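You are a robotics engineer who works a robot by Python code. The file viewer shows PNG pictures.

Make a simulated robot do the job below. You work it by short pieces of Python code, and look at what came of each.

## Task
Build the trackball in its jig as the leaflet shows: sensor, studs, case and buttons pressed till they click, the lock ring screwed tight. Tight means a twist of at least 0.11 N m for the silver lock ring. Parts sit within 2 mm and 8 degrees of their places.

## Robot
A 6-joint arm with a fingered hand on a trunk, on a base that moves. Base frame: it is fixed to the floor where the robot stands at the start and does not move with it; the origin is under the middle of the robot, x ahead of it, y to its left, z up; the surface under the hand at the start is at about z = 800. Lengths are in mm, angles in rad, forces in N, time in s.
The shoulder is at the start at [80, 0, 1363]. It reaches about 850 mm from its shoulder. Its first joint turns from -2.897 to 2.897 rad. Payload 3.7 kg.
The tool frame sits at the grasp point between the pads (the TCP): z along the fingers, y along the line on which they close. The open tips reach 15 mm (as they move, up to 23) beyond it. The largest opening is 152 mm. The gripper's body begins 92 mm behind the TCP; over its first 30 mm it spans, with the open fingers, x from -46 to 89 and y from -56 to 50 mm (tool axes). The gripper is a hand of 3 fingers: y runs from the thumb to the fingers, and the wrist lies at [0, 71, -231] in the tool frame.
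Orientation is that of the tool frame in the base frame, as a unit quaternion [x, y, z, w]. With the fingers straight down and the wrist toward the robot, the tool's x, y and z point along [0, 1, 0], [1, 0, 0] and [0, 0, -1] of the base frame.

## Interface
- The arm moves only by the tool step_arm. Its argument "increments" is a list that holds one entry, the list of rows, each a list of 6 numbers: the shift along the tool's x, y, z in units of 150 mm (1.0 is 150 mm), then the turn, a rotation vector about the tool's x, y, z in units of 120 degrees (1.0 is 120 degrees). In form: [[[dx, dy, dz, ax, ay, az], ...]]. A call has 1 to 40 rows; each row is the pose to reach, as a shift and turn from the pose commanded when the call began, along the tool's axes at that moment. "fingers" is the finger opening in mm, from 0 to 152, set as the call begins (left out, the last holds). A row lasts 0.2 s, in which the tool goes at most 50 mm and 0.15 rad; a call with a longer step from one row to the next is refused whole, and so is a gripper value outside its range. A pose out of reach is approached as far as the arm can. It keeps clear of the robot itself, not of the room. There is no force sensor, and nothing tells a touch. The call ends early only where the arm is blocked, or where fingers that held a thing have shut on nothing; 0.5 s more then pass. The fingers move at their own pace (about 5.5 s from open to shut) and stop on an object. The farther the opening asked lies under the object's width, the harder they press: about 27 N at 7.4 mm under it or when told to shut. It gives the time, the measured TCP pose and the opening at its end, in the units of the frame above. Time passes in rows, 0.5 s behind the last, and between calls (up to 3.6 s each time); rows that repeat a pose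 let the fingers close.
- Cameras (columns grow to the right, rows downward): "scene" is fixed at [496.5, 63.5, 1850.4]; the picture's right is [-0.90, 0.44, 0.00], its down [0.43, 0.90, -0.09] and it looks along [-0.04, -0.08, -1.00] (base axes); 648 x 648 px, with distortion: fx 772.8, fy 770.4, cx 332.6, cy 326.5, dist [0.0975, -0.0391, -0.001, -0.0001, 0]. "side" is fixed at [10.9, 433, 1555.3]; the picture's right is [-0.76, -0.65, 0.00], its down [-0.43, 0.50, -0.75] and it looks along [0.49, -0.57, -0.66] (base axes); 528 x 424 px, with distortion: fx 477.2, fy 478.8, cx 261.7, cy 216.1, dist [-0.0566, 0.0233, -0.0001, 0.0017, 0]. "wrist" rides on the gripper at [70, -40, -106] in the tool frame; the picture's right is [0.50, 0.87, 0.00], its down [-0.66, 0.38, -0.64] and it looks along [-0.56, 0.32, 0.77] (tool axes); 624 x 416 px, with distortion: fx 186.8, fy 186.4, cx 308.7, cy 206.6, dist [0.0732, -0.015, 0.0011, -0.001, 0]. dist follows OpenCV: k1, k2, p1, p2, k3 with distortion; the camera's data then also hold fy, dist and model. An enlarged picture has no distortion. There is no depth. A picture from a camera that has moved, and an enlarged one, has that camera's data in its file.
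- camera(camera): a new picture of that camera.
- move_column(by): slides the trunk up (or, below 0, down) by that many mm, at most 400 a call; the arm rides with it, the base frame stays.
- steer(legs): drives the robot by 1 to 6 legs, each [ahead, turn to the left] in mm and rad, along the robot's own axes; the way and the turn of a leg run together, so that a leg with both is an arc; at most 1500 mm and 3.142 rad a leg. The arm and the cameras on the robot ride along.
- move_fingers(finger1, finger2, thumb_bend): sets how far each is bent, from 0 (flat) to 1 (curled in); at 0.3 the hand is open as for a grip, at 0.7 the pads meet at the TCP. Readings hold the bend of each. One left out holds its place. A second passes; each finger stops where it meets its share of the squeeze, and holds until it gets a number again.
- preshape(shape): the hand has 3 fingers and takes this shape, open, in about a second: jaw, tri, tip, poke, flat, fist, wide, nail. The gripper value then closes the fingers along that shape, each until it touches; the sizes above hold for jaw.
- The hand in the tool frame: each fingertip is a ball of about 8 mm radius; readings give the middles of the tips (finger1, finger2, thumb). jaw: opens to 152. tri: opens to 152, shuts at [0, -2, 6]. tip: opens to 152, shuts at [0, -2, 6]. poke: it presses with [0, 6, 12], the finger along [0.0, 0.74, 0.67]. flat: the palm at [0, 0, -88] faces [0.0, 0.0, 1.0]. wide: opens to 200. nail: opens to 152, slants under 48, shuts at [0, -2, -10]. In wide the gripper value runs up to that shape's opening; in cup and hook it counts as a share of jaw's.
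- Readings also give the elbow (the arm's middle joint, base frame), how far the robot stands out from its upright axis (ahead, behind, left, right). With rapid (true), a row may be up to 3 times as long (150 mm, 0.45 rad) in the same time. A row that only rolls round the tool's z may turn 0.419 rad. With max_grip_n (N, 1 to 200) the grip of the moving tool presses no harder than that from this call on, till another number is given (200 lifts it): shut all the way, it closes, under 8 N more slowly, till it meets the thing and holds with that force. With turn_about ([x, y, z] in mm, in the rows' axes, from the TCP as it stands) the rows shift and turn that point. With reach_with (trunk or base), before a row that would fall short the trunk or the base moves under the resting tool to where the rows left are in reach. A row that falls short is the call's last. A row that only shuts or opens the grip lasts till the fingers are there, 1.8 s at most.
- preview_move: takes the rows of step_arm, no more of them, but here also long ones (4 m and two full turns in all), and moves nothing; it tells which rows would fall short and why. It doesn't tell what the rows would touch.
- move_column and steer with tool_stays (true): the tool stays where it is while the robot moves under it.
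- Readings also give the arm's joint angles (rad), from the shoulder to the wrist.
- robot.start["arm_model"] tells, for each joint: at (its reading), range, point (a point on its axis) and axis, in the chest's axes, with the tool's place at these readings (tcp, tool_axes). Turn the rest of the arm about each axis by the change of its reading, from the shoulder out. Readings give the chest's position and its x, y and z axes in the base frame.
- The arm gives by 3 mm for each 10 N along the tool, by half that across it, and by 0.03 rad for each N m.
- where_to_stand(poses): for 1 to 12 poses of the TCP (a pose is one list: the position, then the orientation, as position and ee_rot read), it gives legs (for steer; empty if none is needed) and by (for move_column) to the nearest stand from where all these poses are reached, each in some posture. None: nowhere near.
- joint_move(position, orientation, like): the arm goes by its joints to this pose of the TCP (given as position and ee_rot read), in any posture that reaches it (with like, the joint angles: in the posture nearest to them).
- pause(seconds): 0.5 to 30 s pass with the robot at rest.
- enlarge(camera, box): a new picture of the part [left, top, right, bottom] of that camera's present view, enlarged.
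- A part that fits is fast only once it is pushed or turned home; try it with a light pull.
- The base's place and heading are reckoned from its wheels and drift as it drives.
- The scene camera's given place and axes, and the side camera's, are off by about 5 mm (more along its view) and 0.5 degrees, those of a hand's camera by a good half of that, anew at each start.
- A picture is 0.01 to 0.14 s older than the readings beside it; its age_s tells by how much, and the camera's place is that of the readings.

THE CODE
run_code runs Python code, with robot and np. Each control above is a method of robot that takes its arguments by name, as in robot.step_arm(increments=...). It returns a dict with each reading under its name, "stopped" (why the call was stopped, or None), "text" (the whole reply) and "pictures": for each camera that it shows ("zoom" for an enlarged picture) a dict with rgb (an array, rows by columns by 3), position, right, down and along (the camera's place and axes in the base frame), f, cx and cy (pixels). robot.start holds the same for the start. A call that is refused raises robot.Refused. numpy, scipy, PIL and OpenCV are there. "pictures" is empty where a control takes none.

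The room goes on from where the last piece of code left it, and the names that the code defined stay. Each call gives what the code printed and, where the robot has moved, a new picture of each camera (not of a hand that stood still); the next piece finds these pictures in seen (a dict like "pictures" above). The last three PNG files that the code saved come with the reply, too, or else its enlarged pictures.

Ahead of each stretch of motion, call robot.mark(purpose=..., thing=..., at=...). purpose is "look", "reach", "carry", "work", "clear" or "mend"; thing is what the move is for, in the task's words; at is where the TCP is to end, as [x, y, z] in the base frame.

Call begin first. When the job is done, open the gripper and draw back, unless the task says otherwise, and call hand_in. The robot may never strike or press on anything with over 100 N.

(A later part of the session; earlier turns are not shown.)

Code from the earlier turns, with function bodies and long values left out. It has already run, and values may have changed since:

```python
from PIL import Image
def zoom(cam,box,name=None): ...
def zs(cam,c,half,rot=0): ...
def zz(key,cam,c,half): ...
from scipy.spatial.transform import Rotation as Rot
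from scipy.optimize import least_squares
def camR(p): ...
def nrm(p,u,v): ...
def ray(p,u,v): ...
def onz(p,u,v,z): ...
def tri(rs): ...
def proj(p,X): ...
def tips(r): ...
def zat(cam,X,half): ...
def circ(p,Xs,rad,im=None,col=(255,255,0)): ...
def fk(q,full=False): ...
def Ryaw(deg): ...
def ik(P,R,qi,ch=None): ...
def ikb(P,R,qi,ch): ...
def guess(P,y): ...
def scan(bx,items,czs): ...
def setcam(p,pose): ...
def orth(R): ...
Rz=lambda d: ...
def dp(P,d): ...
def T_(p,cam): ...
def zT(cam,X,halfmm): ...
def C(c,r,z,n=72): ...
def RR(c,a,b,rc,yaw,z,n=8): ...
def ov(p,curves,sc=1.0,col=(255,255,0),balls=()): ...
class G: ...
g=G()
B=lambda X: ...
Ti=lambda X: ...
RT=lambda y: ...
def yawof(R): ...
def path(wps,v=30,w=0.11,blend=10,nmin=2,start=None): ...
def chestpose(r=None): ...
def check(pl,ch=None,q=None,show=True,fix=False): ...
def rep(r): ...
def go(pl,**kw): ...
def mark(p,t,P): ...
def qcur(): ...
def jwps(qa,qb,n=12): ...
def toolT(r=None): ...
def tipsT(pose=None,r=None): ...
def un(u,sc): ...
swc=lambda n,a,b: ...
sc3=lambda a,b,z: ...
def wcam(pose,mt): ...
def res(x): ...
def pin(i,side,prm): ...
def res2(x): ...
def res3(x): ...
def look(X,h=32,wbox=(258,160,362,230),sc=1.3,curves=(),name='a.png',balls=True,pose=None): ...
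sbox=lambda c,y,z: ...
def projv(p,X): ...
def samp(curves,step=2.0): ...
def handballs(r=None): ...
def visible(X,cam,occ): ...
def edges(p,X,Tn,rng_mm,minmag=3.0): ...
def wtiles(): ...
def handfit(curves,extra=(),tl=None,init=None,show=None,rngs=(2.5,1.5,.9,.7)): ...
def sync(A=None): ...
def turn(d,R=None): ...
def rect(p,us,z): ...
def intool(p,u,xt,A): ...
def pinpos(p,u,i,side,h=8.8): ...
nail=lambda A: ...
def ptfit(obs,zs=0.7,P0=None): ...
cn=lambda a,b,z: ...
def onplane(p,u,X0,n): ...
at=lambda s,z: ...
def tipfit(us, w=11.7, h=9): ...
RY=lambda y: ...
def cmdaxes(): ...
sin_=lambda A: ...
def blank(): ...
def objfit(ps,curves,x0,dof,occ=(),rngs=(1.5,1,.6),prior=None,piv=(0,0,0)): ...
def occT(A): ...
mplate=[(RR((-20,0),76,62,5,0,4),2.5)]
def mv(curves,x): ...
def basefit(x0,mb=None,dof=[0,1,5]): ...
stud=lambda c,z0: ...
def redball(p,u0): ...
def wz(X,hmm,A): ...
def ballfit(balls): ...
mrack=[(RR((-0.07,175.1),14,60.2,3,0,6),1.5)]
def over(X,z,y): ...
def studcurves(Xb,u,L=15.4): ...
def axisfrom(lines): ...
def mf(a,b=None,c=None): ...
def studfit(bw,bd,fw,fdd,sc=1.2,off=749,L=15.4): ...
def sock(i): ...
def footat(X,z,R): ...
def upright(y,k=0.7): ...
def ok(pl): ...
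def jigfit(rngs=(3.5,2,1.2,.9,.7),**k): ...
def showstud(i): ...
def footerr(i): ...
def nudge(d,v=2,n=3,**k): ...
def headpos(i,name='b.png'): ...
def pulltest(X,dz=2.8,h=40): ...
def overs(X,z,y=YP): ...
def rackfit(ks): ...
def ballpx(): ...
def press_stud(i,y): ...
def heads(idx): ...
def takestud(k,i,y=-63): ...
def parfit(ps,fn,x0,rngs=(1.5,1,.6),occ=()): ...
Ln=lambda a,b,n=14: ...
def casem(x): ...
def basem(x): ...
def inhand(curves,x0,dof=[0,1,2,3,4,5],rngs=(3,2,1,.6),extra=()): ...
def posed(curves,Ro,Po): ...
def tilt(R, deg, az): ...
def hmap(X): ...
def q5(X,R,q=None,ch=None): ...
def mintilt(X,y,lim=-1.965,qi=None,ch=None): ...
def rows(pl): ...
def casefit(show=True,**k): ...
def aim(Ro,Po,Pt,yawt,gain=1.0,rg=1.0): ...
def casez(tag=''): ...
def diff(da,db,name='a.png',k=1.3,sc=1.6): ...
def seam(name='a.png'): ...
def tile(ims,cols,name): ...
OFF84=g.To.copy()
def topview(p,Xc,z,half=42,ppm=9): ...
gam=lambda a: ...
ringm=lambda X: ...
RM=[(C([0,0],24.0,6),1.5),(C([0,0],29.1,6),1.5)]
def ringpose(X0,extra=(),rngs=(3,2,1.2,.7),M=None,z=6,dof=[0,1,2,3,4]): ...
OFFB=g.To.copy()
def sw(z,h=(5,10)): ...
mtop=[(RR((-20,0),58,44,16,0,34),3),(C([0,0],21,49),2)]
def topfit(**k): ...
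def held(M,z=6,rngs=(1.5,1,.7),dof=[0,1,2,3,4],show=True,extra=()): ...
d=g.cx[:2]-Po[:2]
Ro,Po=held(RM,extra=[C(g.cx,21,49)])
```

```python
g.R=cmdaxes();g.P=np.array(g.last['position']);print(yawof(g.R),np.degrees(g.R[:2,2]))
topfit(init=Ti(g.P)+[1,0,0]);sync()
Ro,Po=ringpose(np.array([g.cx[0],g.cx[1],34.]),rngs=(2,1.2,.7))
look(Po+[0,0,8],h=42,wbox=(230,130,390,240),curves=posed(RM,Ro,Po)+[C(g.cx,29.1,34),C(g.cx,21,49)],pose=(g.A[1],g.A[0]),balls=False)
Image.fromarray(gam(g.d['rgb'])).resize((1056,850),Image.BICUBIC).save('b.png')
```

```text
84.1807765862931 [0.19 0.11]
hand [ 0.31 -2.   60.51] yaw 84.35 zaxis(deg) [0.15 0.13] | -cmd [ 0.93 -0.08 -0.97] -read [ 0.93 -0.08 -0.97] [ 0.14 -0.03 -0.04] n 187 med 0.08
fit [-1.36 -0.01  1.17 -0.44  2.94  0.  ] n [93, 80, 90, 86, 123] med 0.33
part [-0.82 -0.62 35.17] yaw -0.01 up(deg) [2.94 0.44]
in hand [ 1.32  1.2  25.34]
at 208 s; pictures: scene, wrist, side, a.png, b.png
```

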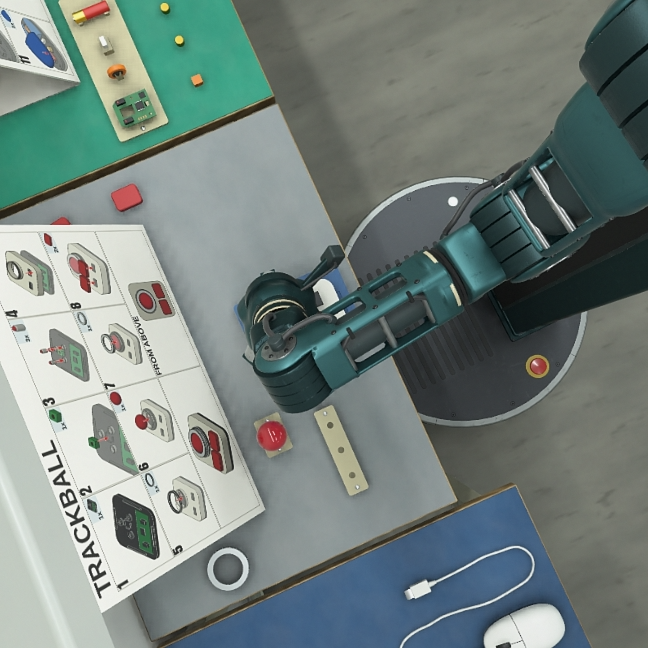

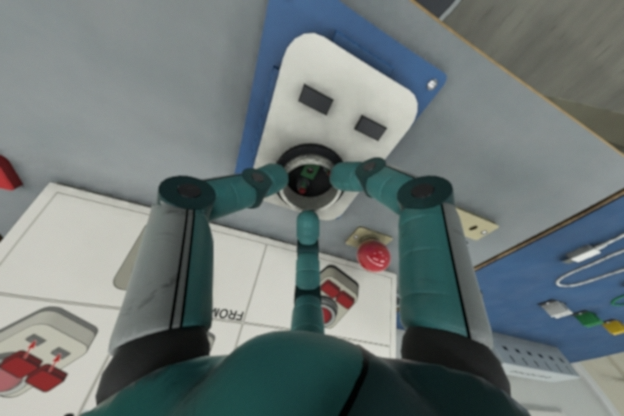

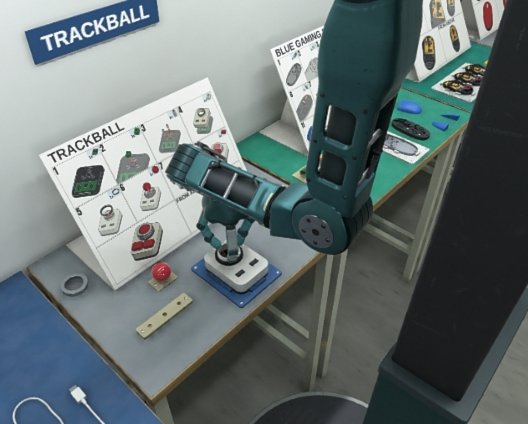

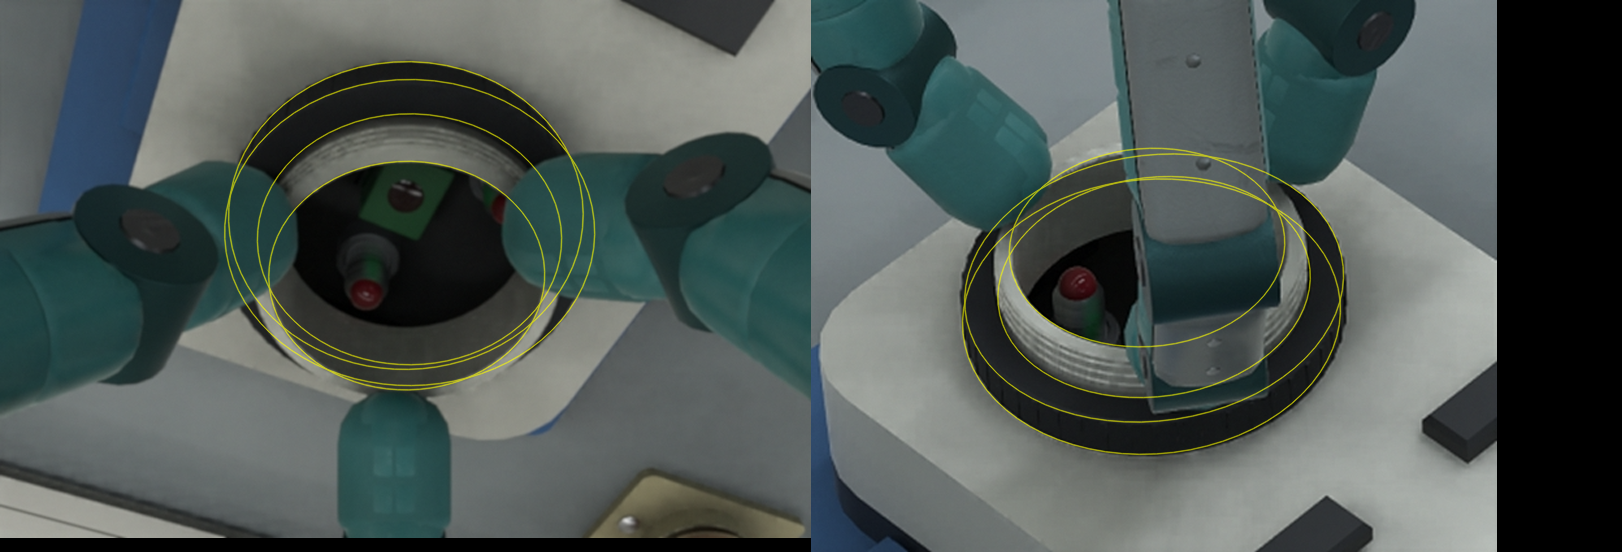

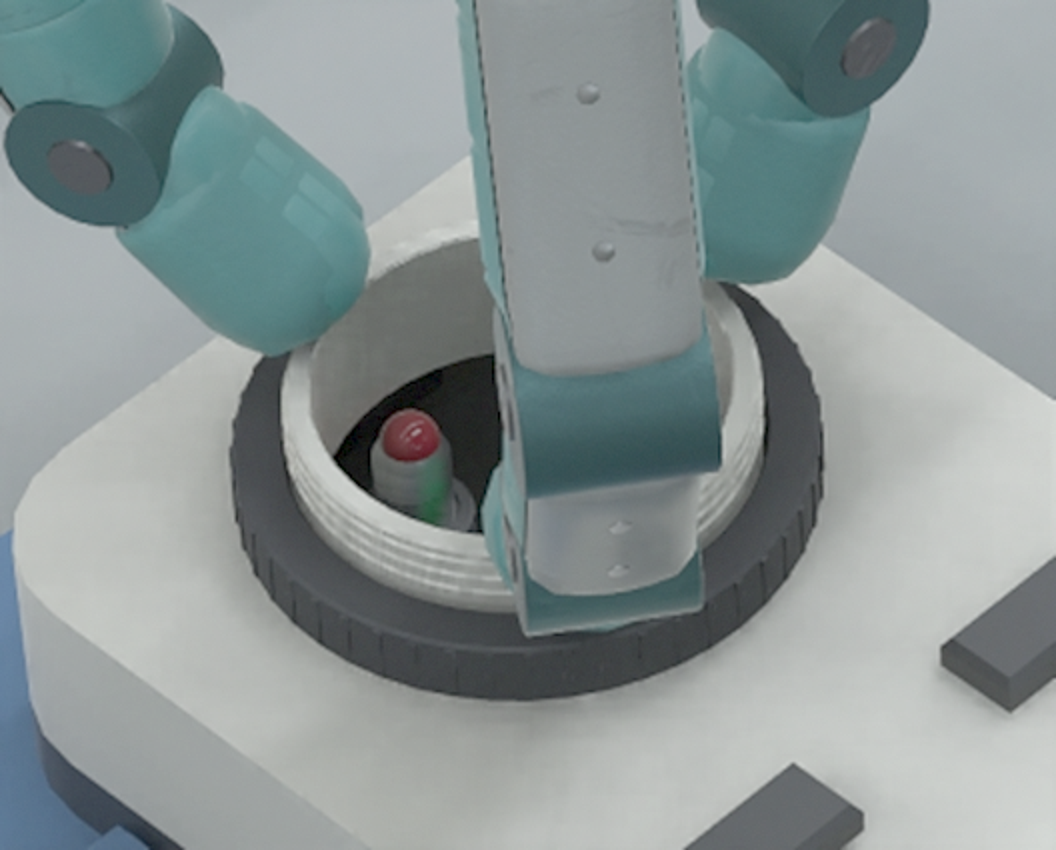

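```python
print(OFF84,OFFB,g.To)
OFF84=g.To.copy()
XBL=np.array([75.2,120.06,24.8])
mark('reach','ball',B(XBL+[0,0,12]))
pl=[(g.P,g.R)]+path([(g.P+[0,0,15],RT(85)),(B([68,110,76]),RT(95)),(B([75.2,121,62]),RT(96)),(B([75.2,121,46]),RT(96))],v=22,w=.1,blend=7)
r=go(ok(pl),fingers=54)
handfit(mrack+mplate+mv(mtop[:1],g.cx),init=Ti(g.P),rngs=(4,3,2,1.2,.9,.7))
look(XBL,h=42,wbox=(230,130,390,240),curves=[c for c,_ in mrack],pose=(g.A[1],g.A[0]))
tile([ov(g.w,[],1.3,balls=[(XBL,20)]),ov(g.d,[],1.3,balls=[(XBL,20)])],2,'b.png')
```

```text
[510.94 -41.97 801.89] [512.17 -41.95 801.24] [508.86 -42.69 802.59]
t 211.5 stopped None | T pos [ 75.68 120.34  46.11] yaw 95.88 | meas-cmd [ 0.45 -0.68  0.11] [ 0.    0.   -0.12] 
   w 54.2 [0.56, 0.55, 0.56] [[30.8, 18.1, 6.1], [-31.0, 18.0, 6.1], [-0.1, -34.7, 6.0]] q [-0.414, 0.225, 0.0, 1.237, -0.656, -1.703, -1.234] chest [168.4, -0.8, 1467.0]
hand [ 74.34 120.45  46.78] yaw 96.12 zaxis(deg) [ 0.03 -0.04] | -cmd [-0.86 -0.55  0.78] -read [-1.34  0.11  0.67] [-0.04 -0.03  0.04] n 224 med 0.09
at 212 s; pictures: scene, wrist, side, a.png, b.png
```

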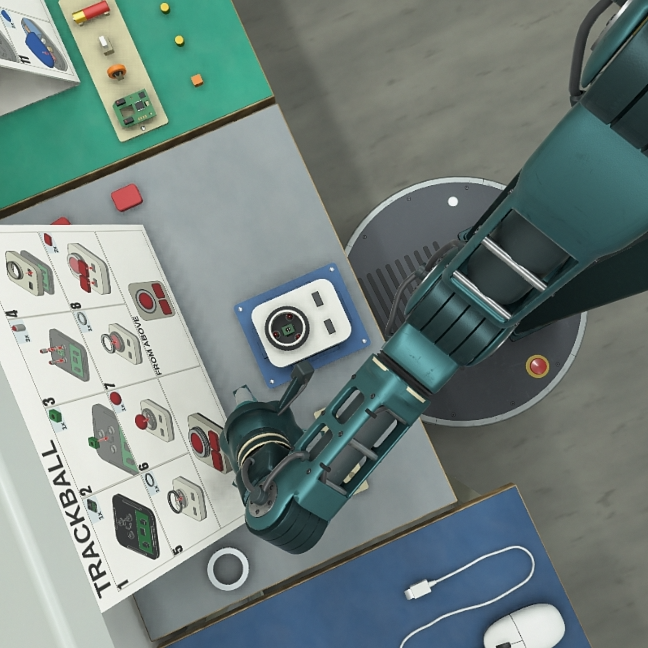

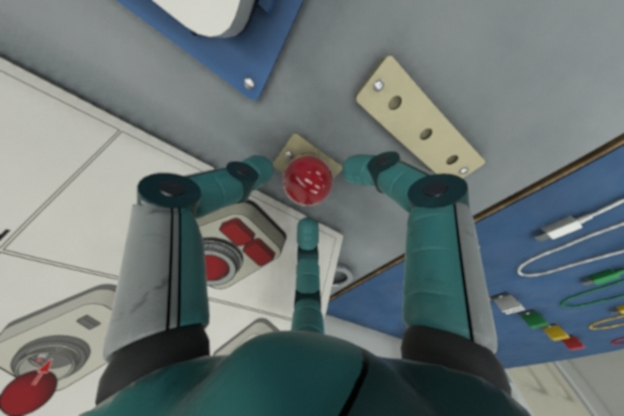

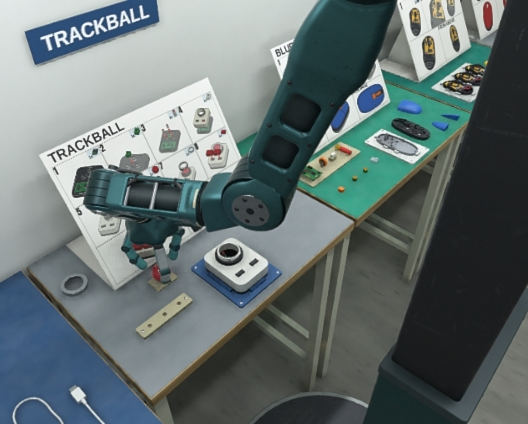

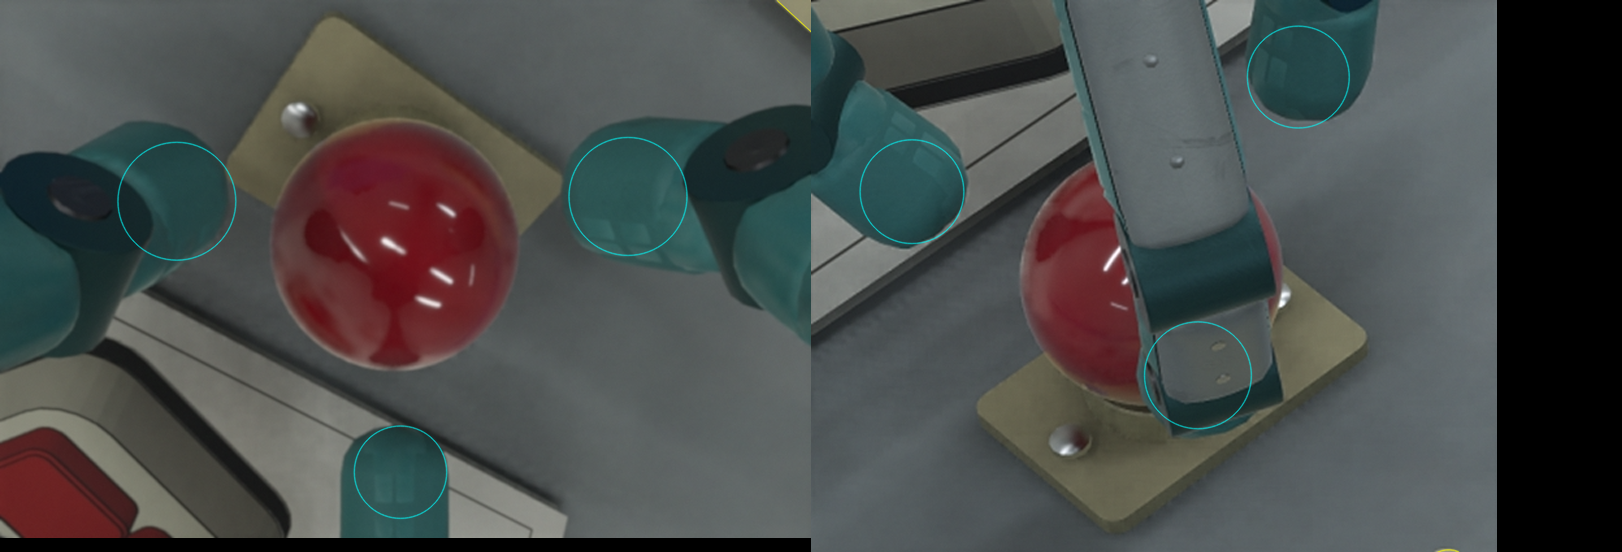

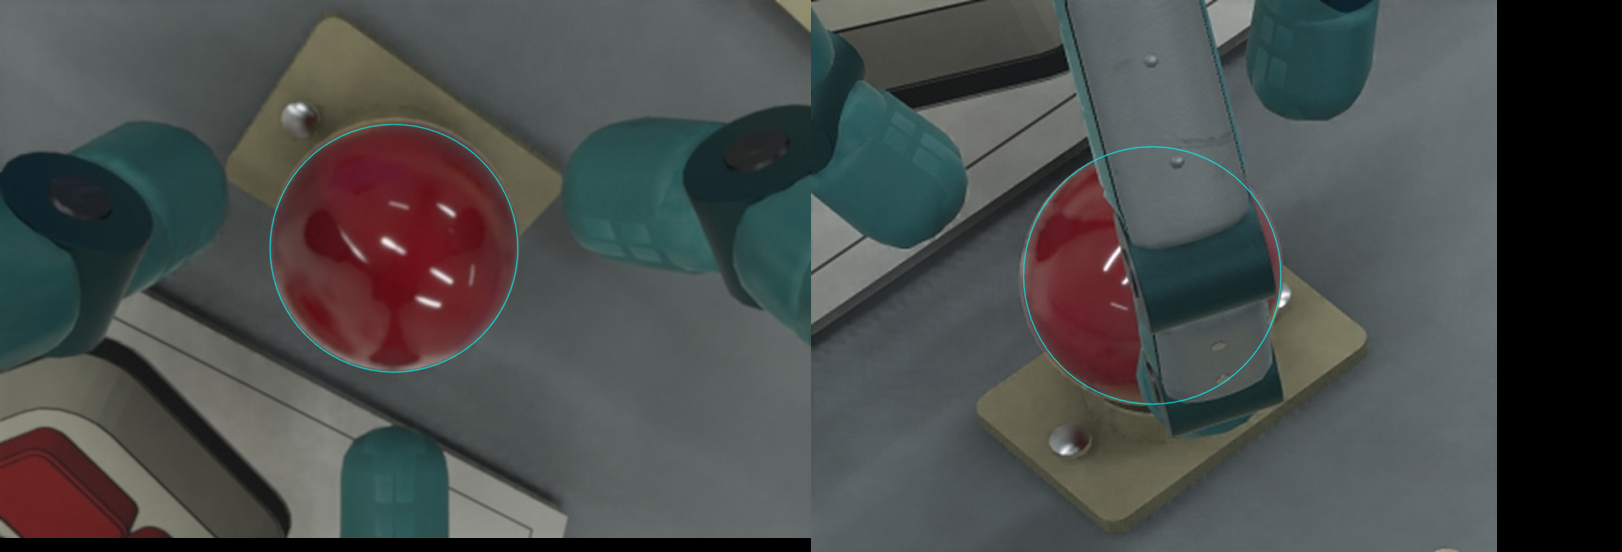

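```python
g.dring=zT('side',np.array([0,0,40.]),40);g.sring=zT('scene',np.array([-20,0,34.]),70)
sync()
r=nudge([0.3,-0.1,34.6-g.A[1][2]],v=4,fingers=46)
r=go([(g.P,g.R)]*1,fingers=26,max_grip_n=7)
w0=zoom('wrist',[230,130,390,240])
mark('carry','ball',OFF84+g.TR@np.array([0,-.5,61]))
r=nudge([0,0,6],v=3)
w1=zoom('wrist',[230,130,390,240]);diff(w0,w1,'a.png',k=1.8,sc=1.3)
x=objfit([g.sring],mtop,np.zeros(6),[0,1,5]);g.cx=x.copy()
cu=[C(x,29.1,34),C(x,29.1,40),C(x,21,49)]
tile([ov(g.dring,cu,1.7),ov(g.sring,cu,1.1)],2,'b.png')
```

```text
t 212.7 stopped None | T pos [ 74.41 119.98  34.29] yaw 95.88 | meas-cmd [-0.24 -0.37 -0.31] [ 0.    0.   -0.12] 
   w 46.9 [0.58, 0.58, 0.58] [[26.8, 14.6, 6.4], [-27.1, 16.1, 6.1], [0.8, -32.0, 5.8]] q [-0.414, 0.236, 0.0, 1.171, -0.653, -1.66, -1.201] chest [168.3, -0.8, 1467.0]
t 213.4 stopped None | T pos [ 74.5  120.08  33.99] yaw 95.88 | meas-cmd [-0.14 -0.27 -0.61] [ 0.    0.   -0.12] 
   w 41.2 [0.61, 0.61, 0.59] [[22.2, 13.3, 4.0], [-23.4, 12.9, 4.5], [-1.0, -25.2, 4.6]] q [-0.414, 0.236, 0.0, 1.169, -0.653, -1.658, -1.199] chest [168.4, -0.6, 1467.0]
t 214.7 stopped None | T pos [ 74.61 119.99  39.69] yaw 95.88 | meas-cmd [-0.04 -0.37 -0.91] [ 0.   -0.11 -0.12] 
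   w 40.4 [0.61, 0.61, 0.59] [[22.2, 13.3, 4.0], [-23.4, 12.9, 4.5], [-1.0, -25.2, 4.6]] q [-0.414, 0.229, 0.0, 1.204, -0.654, -1.679, -1.216] chest [168.3, -0.7, 1467.0]
fit [-0.27 -0.62  0.    0.    0.   -0.07] n [193] med 0.08
at 215 s; pictures: scene, wrist, side, a.png, b.png
```

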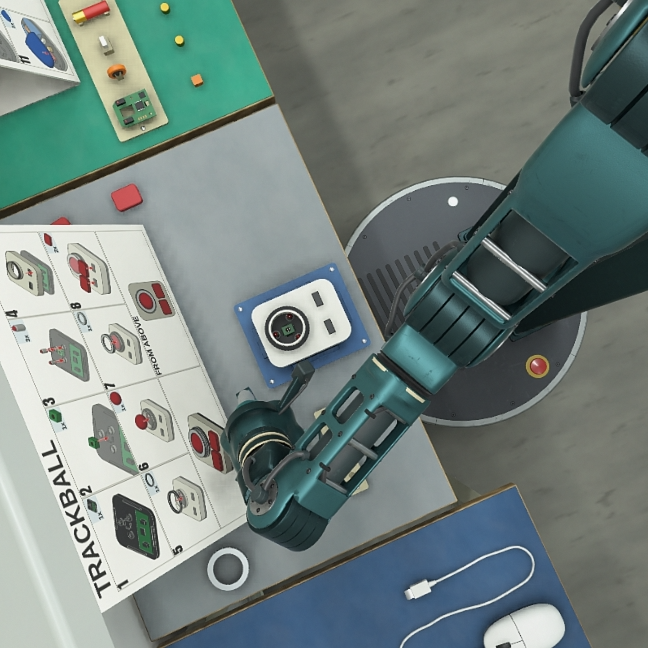

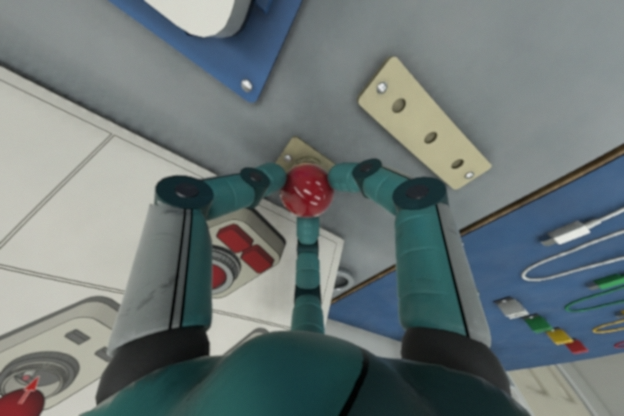

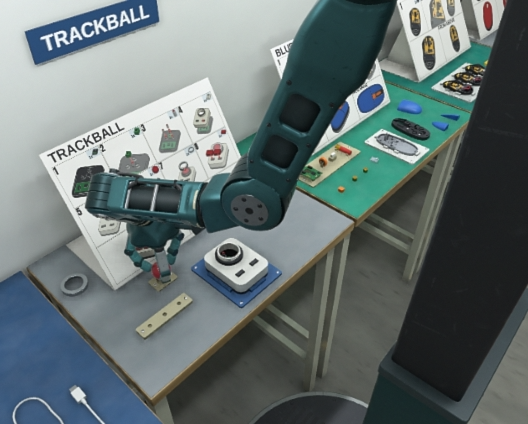

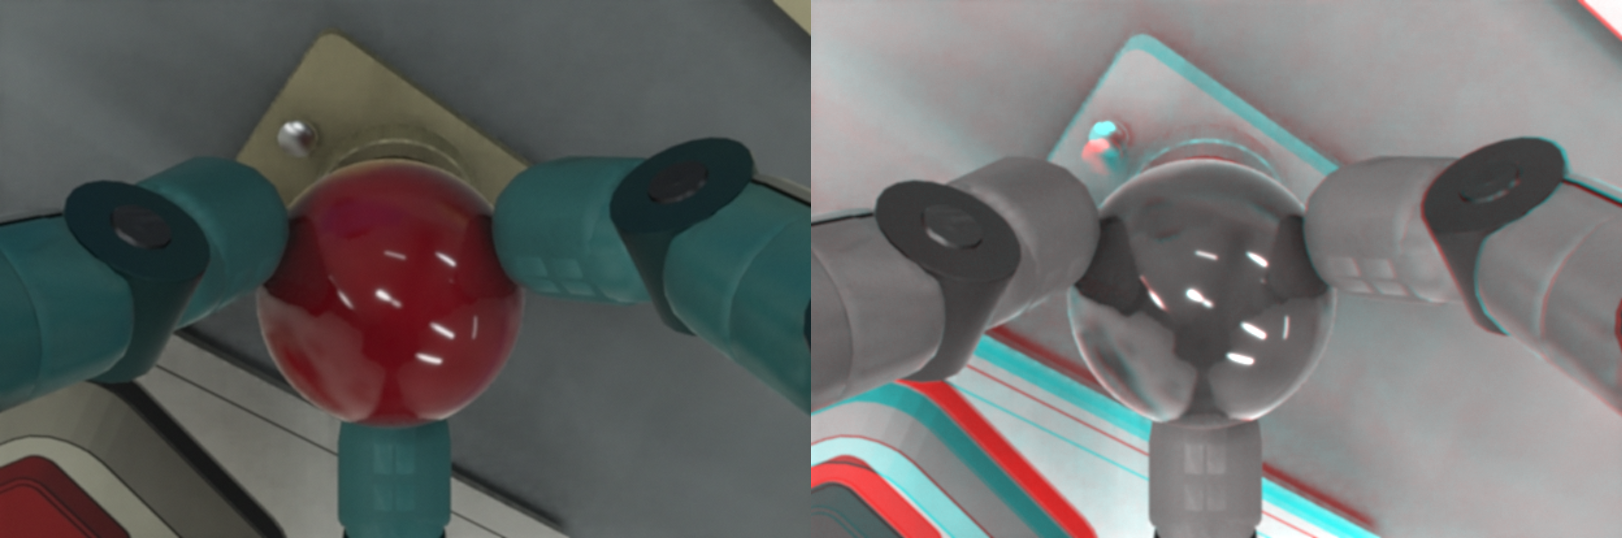

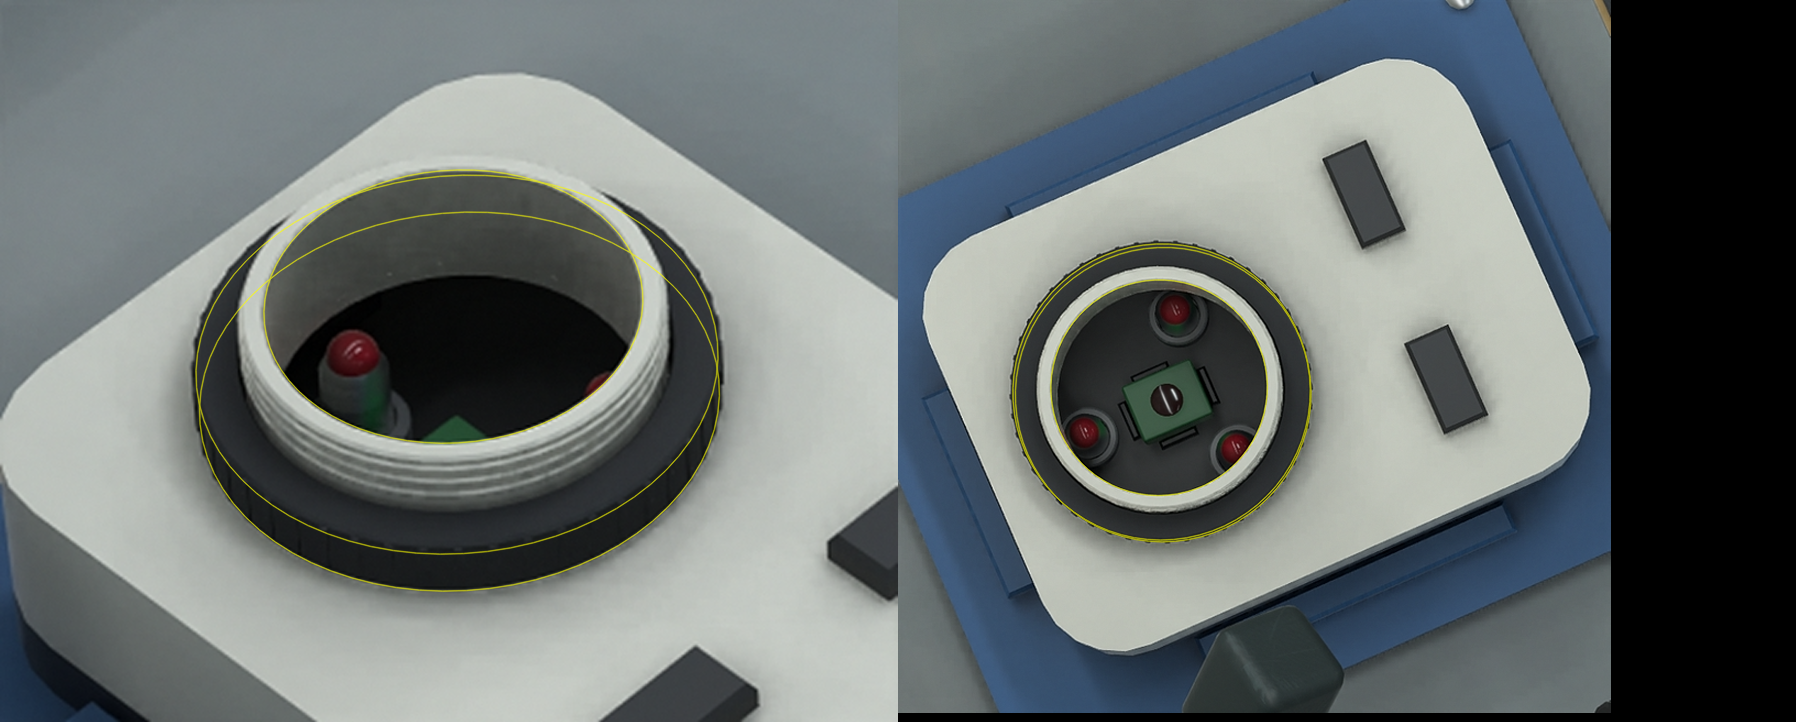

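```python
def ballpos(X0,ps):
    X=np.array(X0,float)
    for rg in(2.5,1.5,.9):
        E=[]
        for p in ps:
            v=X-p['position'];D=np.linalg.norm(v);v/=D;a=np.cross(v,[0,0,1.]);a/=np.linalg.norm(a);b=np.cross(v,a);t=np.linspace(0,2*np.pi,90,endpoint=False)
            rr=20*np.sqrt(1-400/D/D);Y=X-v*400/D+rr*(np.cos(t)[:,None]*a+np.sin(t)[:,None]*b);Tn=-np.sin(t)[:,None]*a+np.cos(t)[:,None]*b
            k,U,n,sc=edges(p,Y,Tn,rg,2.0);k&=visible(Y,p['position'],occT(g.A))
            dd=np.array([np.array(p['along'])+np.array(p['right'])*(u[0]-p['cx'])/p['f']+np.array(p['down'])*(u[1]-p['cy'])/p['f'] for u in U[k]]);E.append((np.array(p['position']),dd/np.linalg.norm(dd,axis=1)[:,None]))
        f=lambda X:np.concatenate([np.linalg.norm(np.cross(X-o,dd),axis=1)-20 for o,dd in E])
        X=least_squares(f,X,loss='cauchy',f_scale=.2).x
    print('ball',X,[len(e[1]) for e in E],np.median(abs(f(X))).round(2),'in hand',g.A[0].T@(X-g.A[1]));return X
g.To=OFF84.copy()
Pt=np.array([g.cx[0],g.cx[1],60.])-Ryaw(84)@np.array([-.5,-1,9.7])
pl=path([(g.P+[0,0,42],RT(94)),(B([8,14,92]),RT(85)),(B(Pt+[0,0,16]),RT(84)),(B(Pt),RT(84))],v=20,w=.1,blend=7)
print([np.round(Ti(p)).astype(int).tolist() for p,_ in pl])
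r=go(ok(pl))
topfit();look(np.array([0,0,55.]),h=42,wbox=(230,130,390,240),pose=(g.A[1],g.A[0]),balls=False)
Xb=ballpos(g.A[1]+g.A[0]@np.array([-.5,-1,9.7]),[g.w,g.d])
tile([ov(g.w,[C(g.cx,21,49)],1.3,balls=[(Xb,20)]),ov(g.d,[C(g.cx,21,49)],1.3,balls=[(Xb,20)])],2,'a.png')
```

```text
[[75, 121, 47], [75, 121, 64], [74, 118, 80], [65, 103, 83], [54, 87, 85], [44, 71, 87], [34, 55, 88], [24, 39, 90], [13, 23, 91], [4, 7, 88], [0, 1, 77], [-1, 0, 70]]
t 217.5 stopped None | T pos [-1.89  0.72 68.81] yaw 84.19 | meas-cmd [-1.22  0.33 -0.89] [0.   0.   0.19] 
   w 40.4 [0.62, 0.61, 0.59] [[22.2, 13.3, 4.0], [-23.4, 12.9, 4.5], [-1.0, -25.2, 4.6]] q [-0.11, -0.08, 0.0, 1.696, -0.689, -1.761, -1.41] chest [168.4, -0.7, 1467.0]
hand [-1.75  0.7  68.74] yaw 84.47 zaxis(deg) [-0.04  0.05] | -cmd [-1.09  0.27 -0.96] -read [ 0.14 -0.02 -0.07] [0.05 0.04 0.08] n 211 med 0.08
ball [-0.8  -0.36 60.02] [63, 30] 0.09 in hand [-1.06 -0.97  8.72]
at 217 s; pictures: scene, wrist, side, a.png
```

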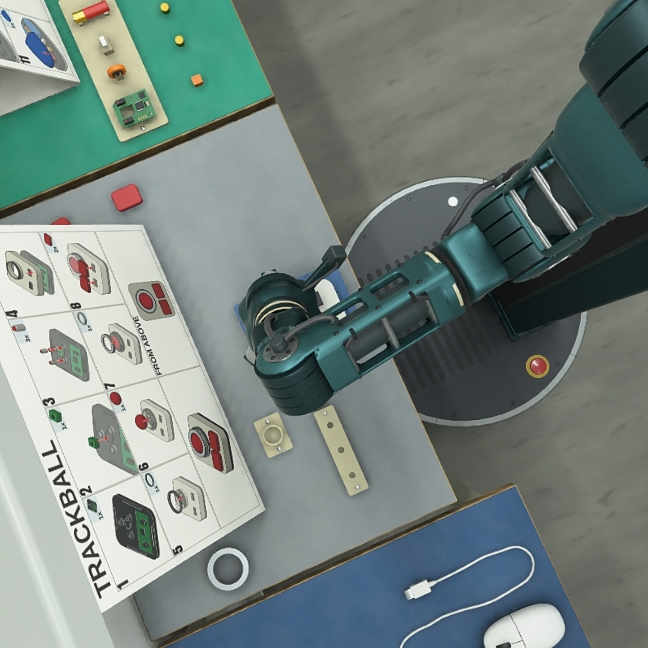

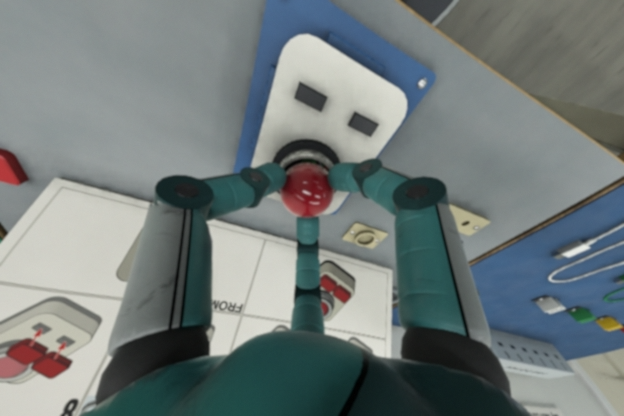

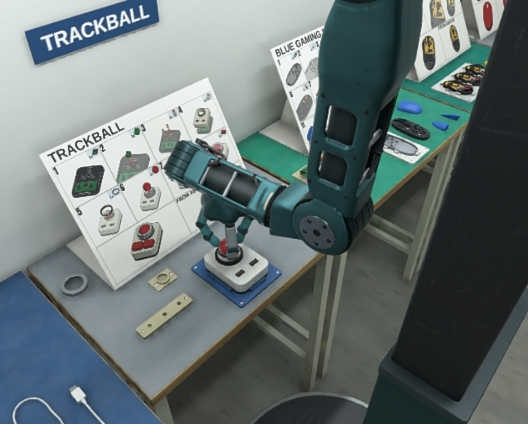

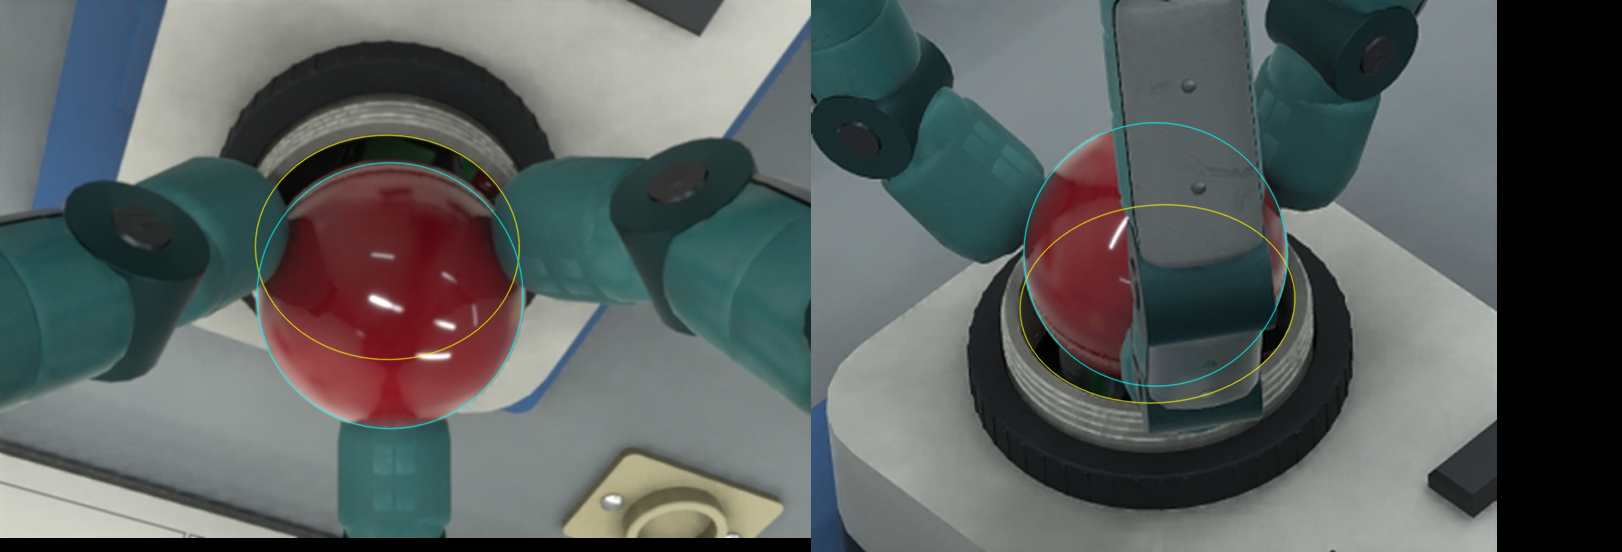

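```python
sync();OFF84=g.To.copy()
r=nudge([0.3,-0.1,60.2-g.A[1][2]],v=3)
mark('clear','ball',g.P)
r=go([(g.P,g.R)],fingers=48)
topfit();look(np.array([0,0,50.]),h=42,wbox=(230,130,390,240),pose=(g.A[1],g.A[0]),balls=False)
Xb=ballpos([g.cx[0],g.cx[1],43.7],[g.w,g.d])
tile([ov(g.w,[C(g.cx,21,49)],1.3,balls=[(Xb,20)]),ov(g.d,[C(g.cx,21,49)],1.3,balls=[(Xb,20)])],2,'a.png')
XL=np.array([197.1,254.96,0])
a=zT('scene',XL,95);b=zT('side',XL+[0,-20,40],130)
cu=[C(XL,27.5,0),C(XL,27.5,9),C(XL,19.5,9),np.array([[122+.53*z,200,z] for z in np.linspace(0,273,20)])]
tile([ov(a,cu,1.1),ov(b,cu,1.7)],2,'b.png')
```

```text
t 219.0 stopped None | T pos [-1.57  0.84 60.05] yaw 84.3 | meas-cmd [-0.11  0.24 -0.15] [0.01 0.11 0.3 ] 
   w 38.8 [0.62, 0.61, 0.6] [[22.2, 13.3, 4.0], [-22.6, 13.3, 6.0], [-1.0, -25.2, 4.6]] q [-0.11, -0.077, 0.0, 1.663, -0.686, -1.738, -1.393] chest [168.2, -0.8, 1467.0]
t 220.2 stopped None | T pos [-1.58  0.94 60.15] yaw 84.3 | meas-cmd [-0.11  0.34 -0.05] [0.01 0.11 0.3 ] 
   w 48.3 [0.58, 0.58, 0.57] [[26.3, 15.3, 6.0], [-27.4, 16.2, 6.0], [0.2, -32.4, 6.1]] q [-0.11, -0.077, 0.0, 1.663, -0.686, -1.738, -1.393] chest [168.2, -0.8, 1467.0]
hand [-1.45  0.31 61.45] yaw 84.46 zaxis(deg) [0.1 0.1] | -cmd [ 0.   -0.29  1.25] -read [ 0.13 -0.63  1.3 ] [ 0.1  -0.21 -0.05] n 222 med 0.06
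ball [ 0.16 -0.4  42.91] [79, 32] 0.19 in hand [-1.65 -0.58 18.54]
at 220 s; pictures: scene, wrist, side, a.png, b.png
```

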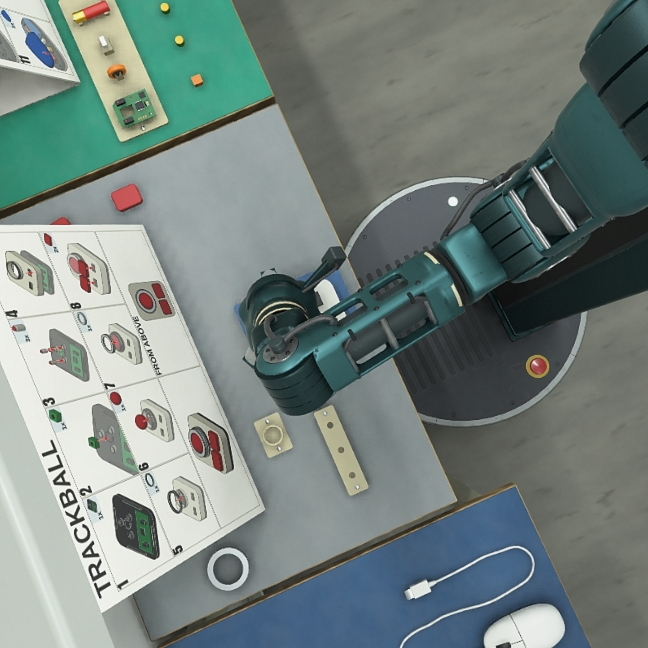

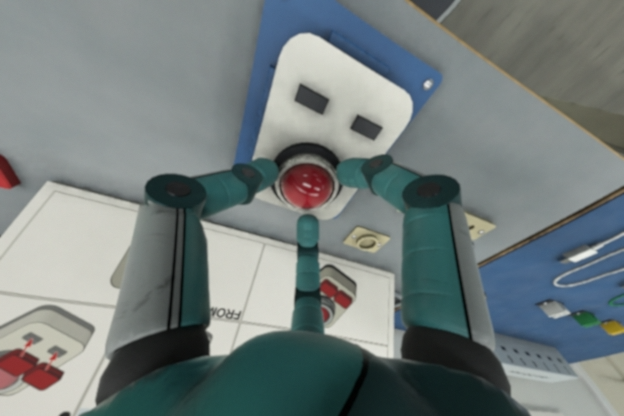

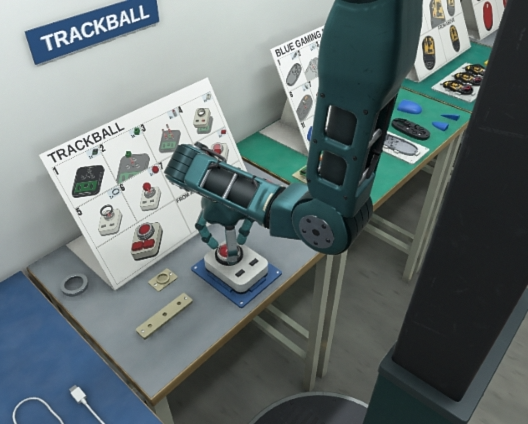

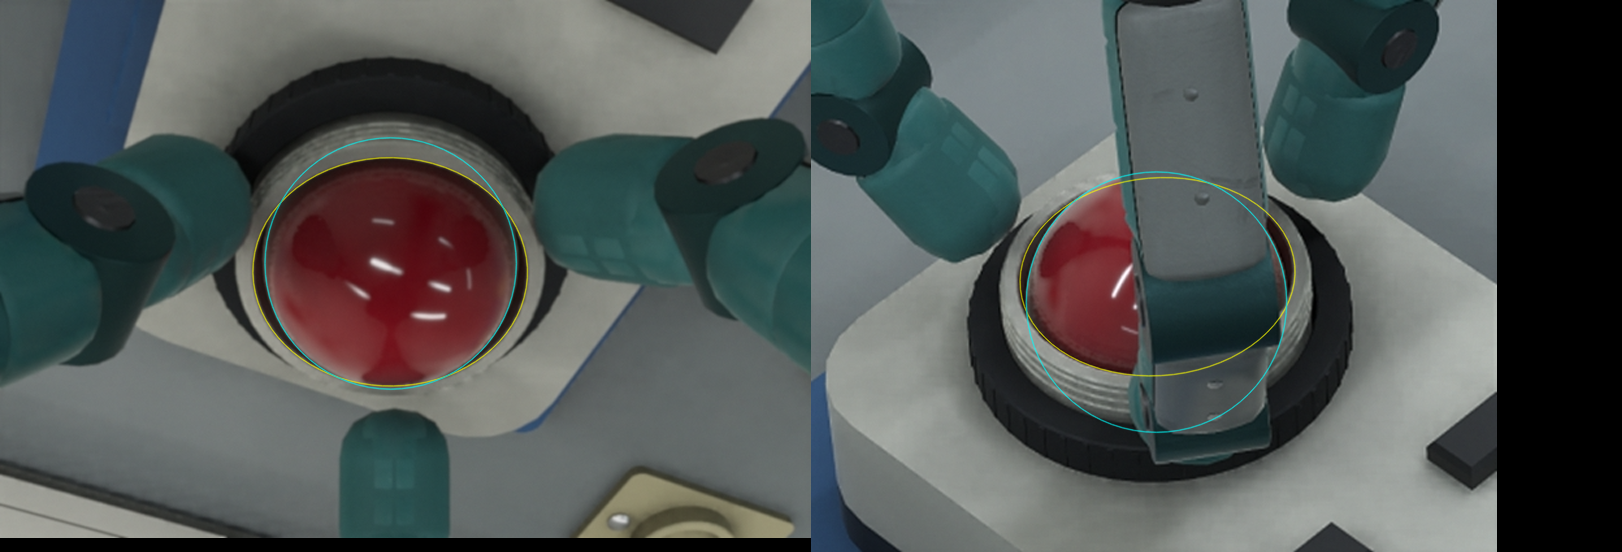

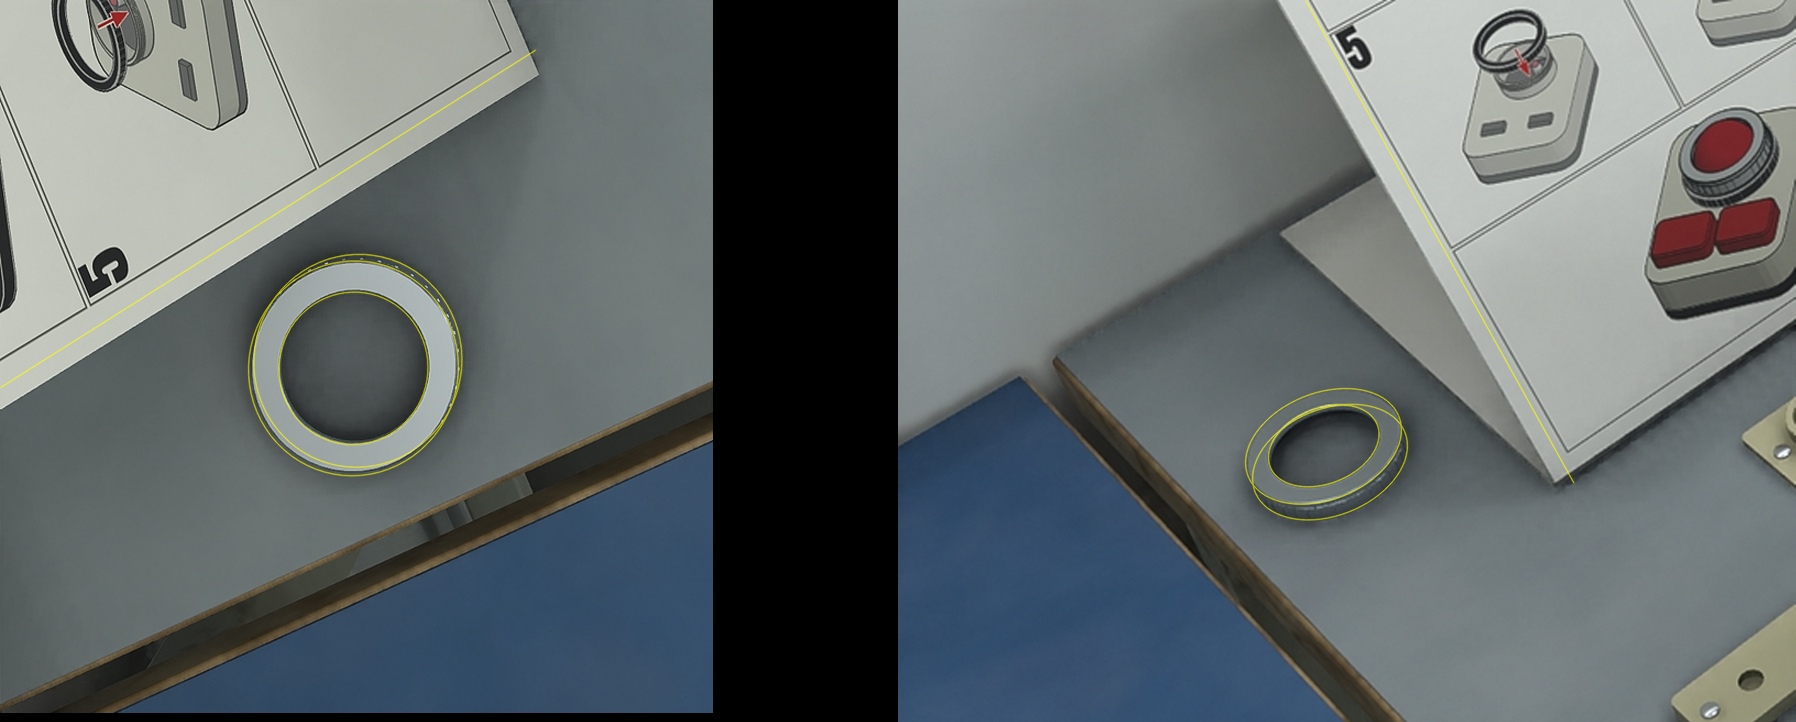

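```python
def linefit(ps,X0,X1,rngs=(8,4,2,1.2)):
    x=np.r_[X0[:2],X1[:2]].astype(float);s=np.linspace(0,1,80)[:,None]
    L=lambda x:np.r_[x[:2],X0[2]]*(1-s)+np.r_[x[2:],X1[2]]*s
    for rg in rngs:
        Y=L(x);t=Y[-1]-Y[0];Tn=np.tile(t/np.linalg.norm(t),(len(Y),1));E=[(p,)+edges(p,Y,Tn,rg) for p in ps]
        f=lambda x:np.concatenate([(((projv(p,L(x))[0]-U)*n).sum(1)*sc)[k] for p,k,U,n,sc in E])
        x=least_squares(f,x,loss='cauchy',f_scale=.3).x
    print(L(x)[[0,-1]],[e[1].sum() for e in E],np.median(abs(f(x))));return L(x)
a2=zT('scene',np.array([190,205,130.]),110);b2=zT('side',np.array([190,205,130.]),150)
EP=linefit([a2,b2],np.array([127,207,10]),np.array([255,205,250]),rngs=(4,2.5,1.5))
tile([ov(a2,[EP],1.1),ov(b2,[EP],1.7)],2,'a.png')
c_,A_=chestpose()
for ch in(1400,1370,1340,1310,1280,1250):
    out=[]
    for y in(95,105,115,125):
        q,e,m=ikb(A_.T@(B([195,263,13])-[c_[0],c_[1],ch]),A_.T@RT(y),np.array([-.6,.6,0,.8,-.7,-1.5,-1.3]),np.zeros(3));out.append((y,np.round(q[[3,5]],2).tolist(),round(float(e),3)))
    print(ch,out)
    print('    jig',[(y,q5([0,0,62],RT(y),np.array([0,0,0,1.9,-.5,-1.8,-np.radians(y+9)]),ch=[c_[0],c_[1],ch])) for y in(60,75,90,105,120)])
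```

```text
[[127.11 205.88  10.  ]
 [269.34 205.46 250.  ]] [np.int64(80), np.int64(80)] 0.05064292917222671
1400 [(95, [0.24, -1.45], 0.109), (105, [0.24, -1.37], 0.084), (115, [0.24, -1.29], 0.058), (125, [0.24, -1.19], 0.03)]
    jig [(60, -2.17), (75, -2.03), (90, -1.88), (105, -1.71), (120, -1.54)]
1370 [(95, [0.24, -1.51], 0.066), (105, [0.24, -1.43], 0.04), (115, [0.24, -1.35], 0.013), (125, [0.51, -1.36], 0.0)]
    jig [(60, -2.26), (75, -2.12), (90, -1.96), (105, -1.8), (120, -1.64)]
1340 [(95, [0.24, -1.57], 0.026), (105, [0.27, -1.51], 0.0), (115, [0.61, -1.55], 0.0), (125, [0.77, -1.5], 0.0)]
    jig [(60, -2.34), (75, -2.2), (90, -2.05), (105, -1.89), (120, -1.73)]
1310 [(95, [0.46, -1.73], 0.0), (105, [0.67, -1.72], 0.0), (115, [0.81, -1.67], 0.0), (125, [0.93, -1.6], 0.0)]
    jig [(60, -2.42), (75, -2.27), (90, -2.13), (105, -1.98), (120, -1.83)]
1280 [(95, [0.7, -1.88], 0.0), (105, [0.84, -1.83], 0.0), (115, [0.95, -1.77], 0.0), (125, [1.05, -1.69], 0.0)]
    jig [(60, -2.48), (75, -2.35), (90, -2.21), (105, -2.07), (120, -1.94)]
1250 [(95, [0.84, -1.98], 0.0), (105, [0.95, -1.92], 0.0), (115, [1.05, -1.85], 0.0), (125, [1.14, -1.77], 0.0)]
    jig [(60, -2.54), (75, -2.41), (90, -2.28), (105, -2.16), (120, -2.05)]
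at 220 s; pictures: a.png
```

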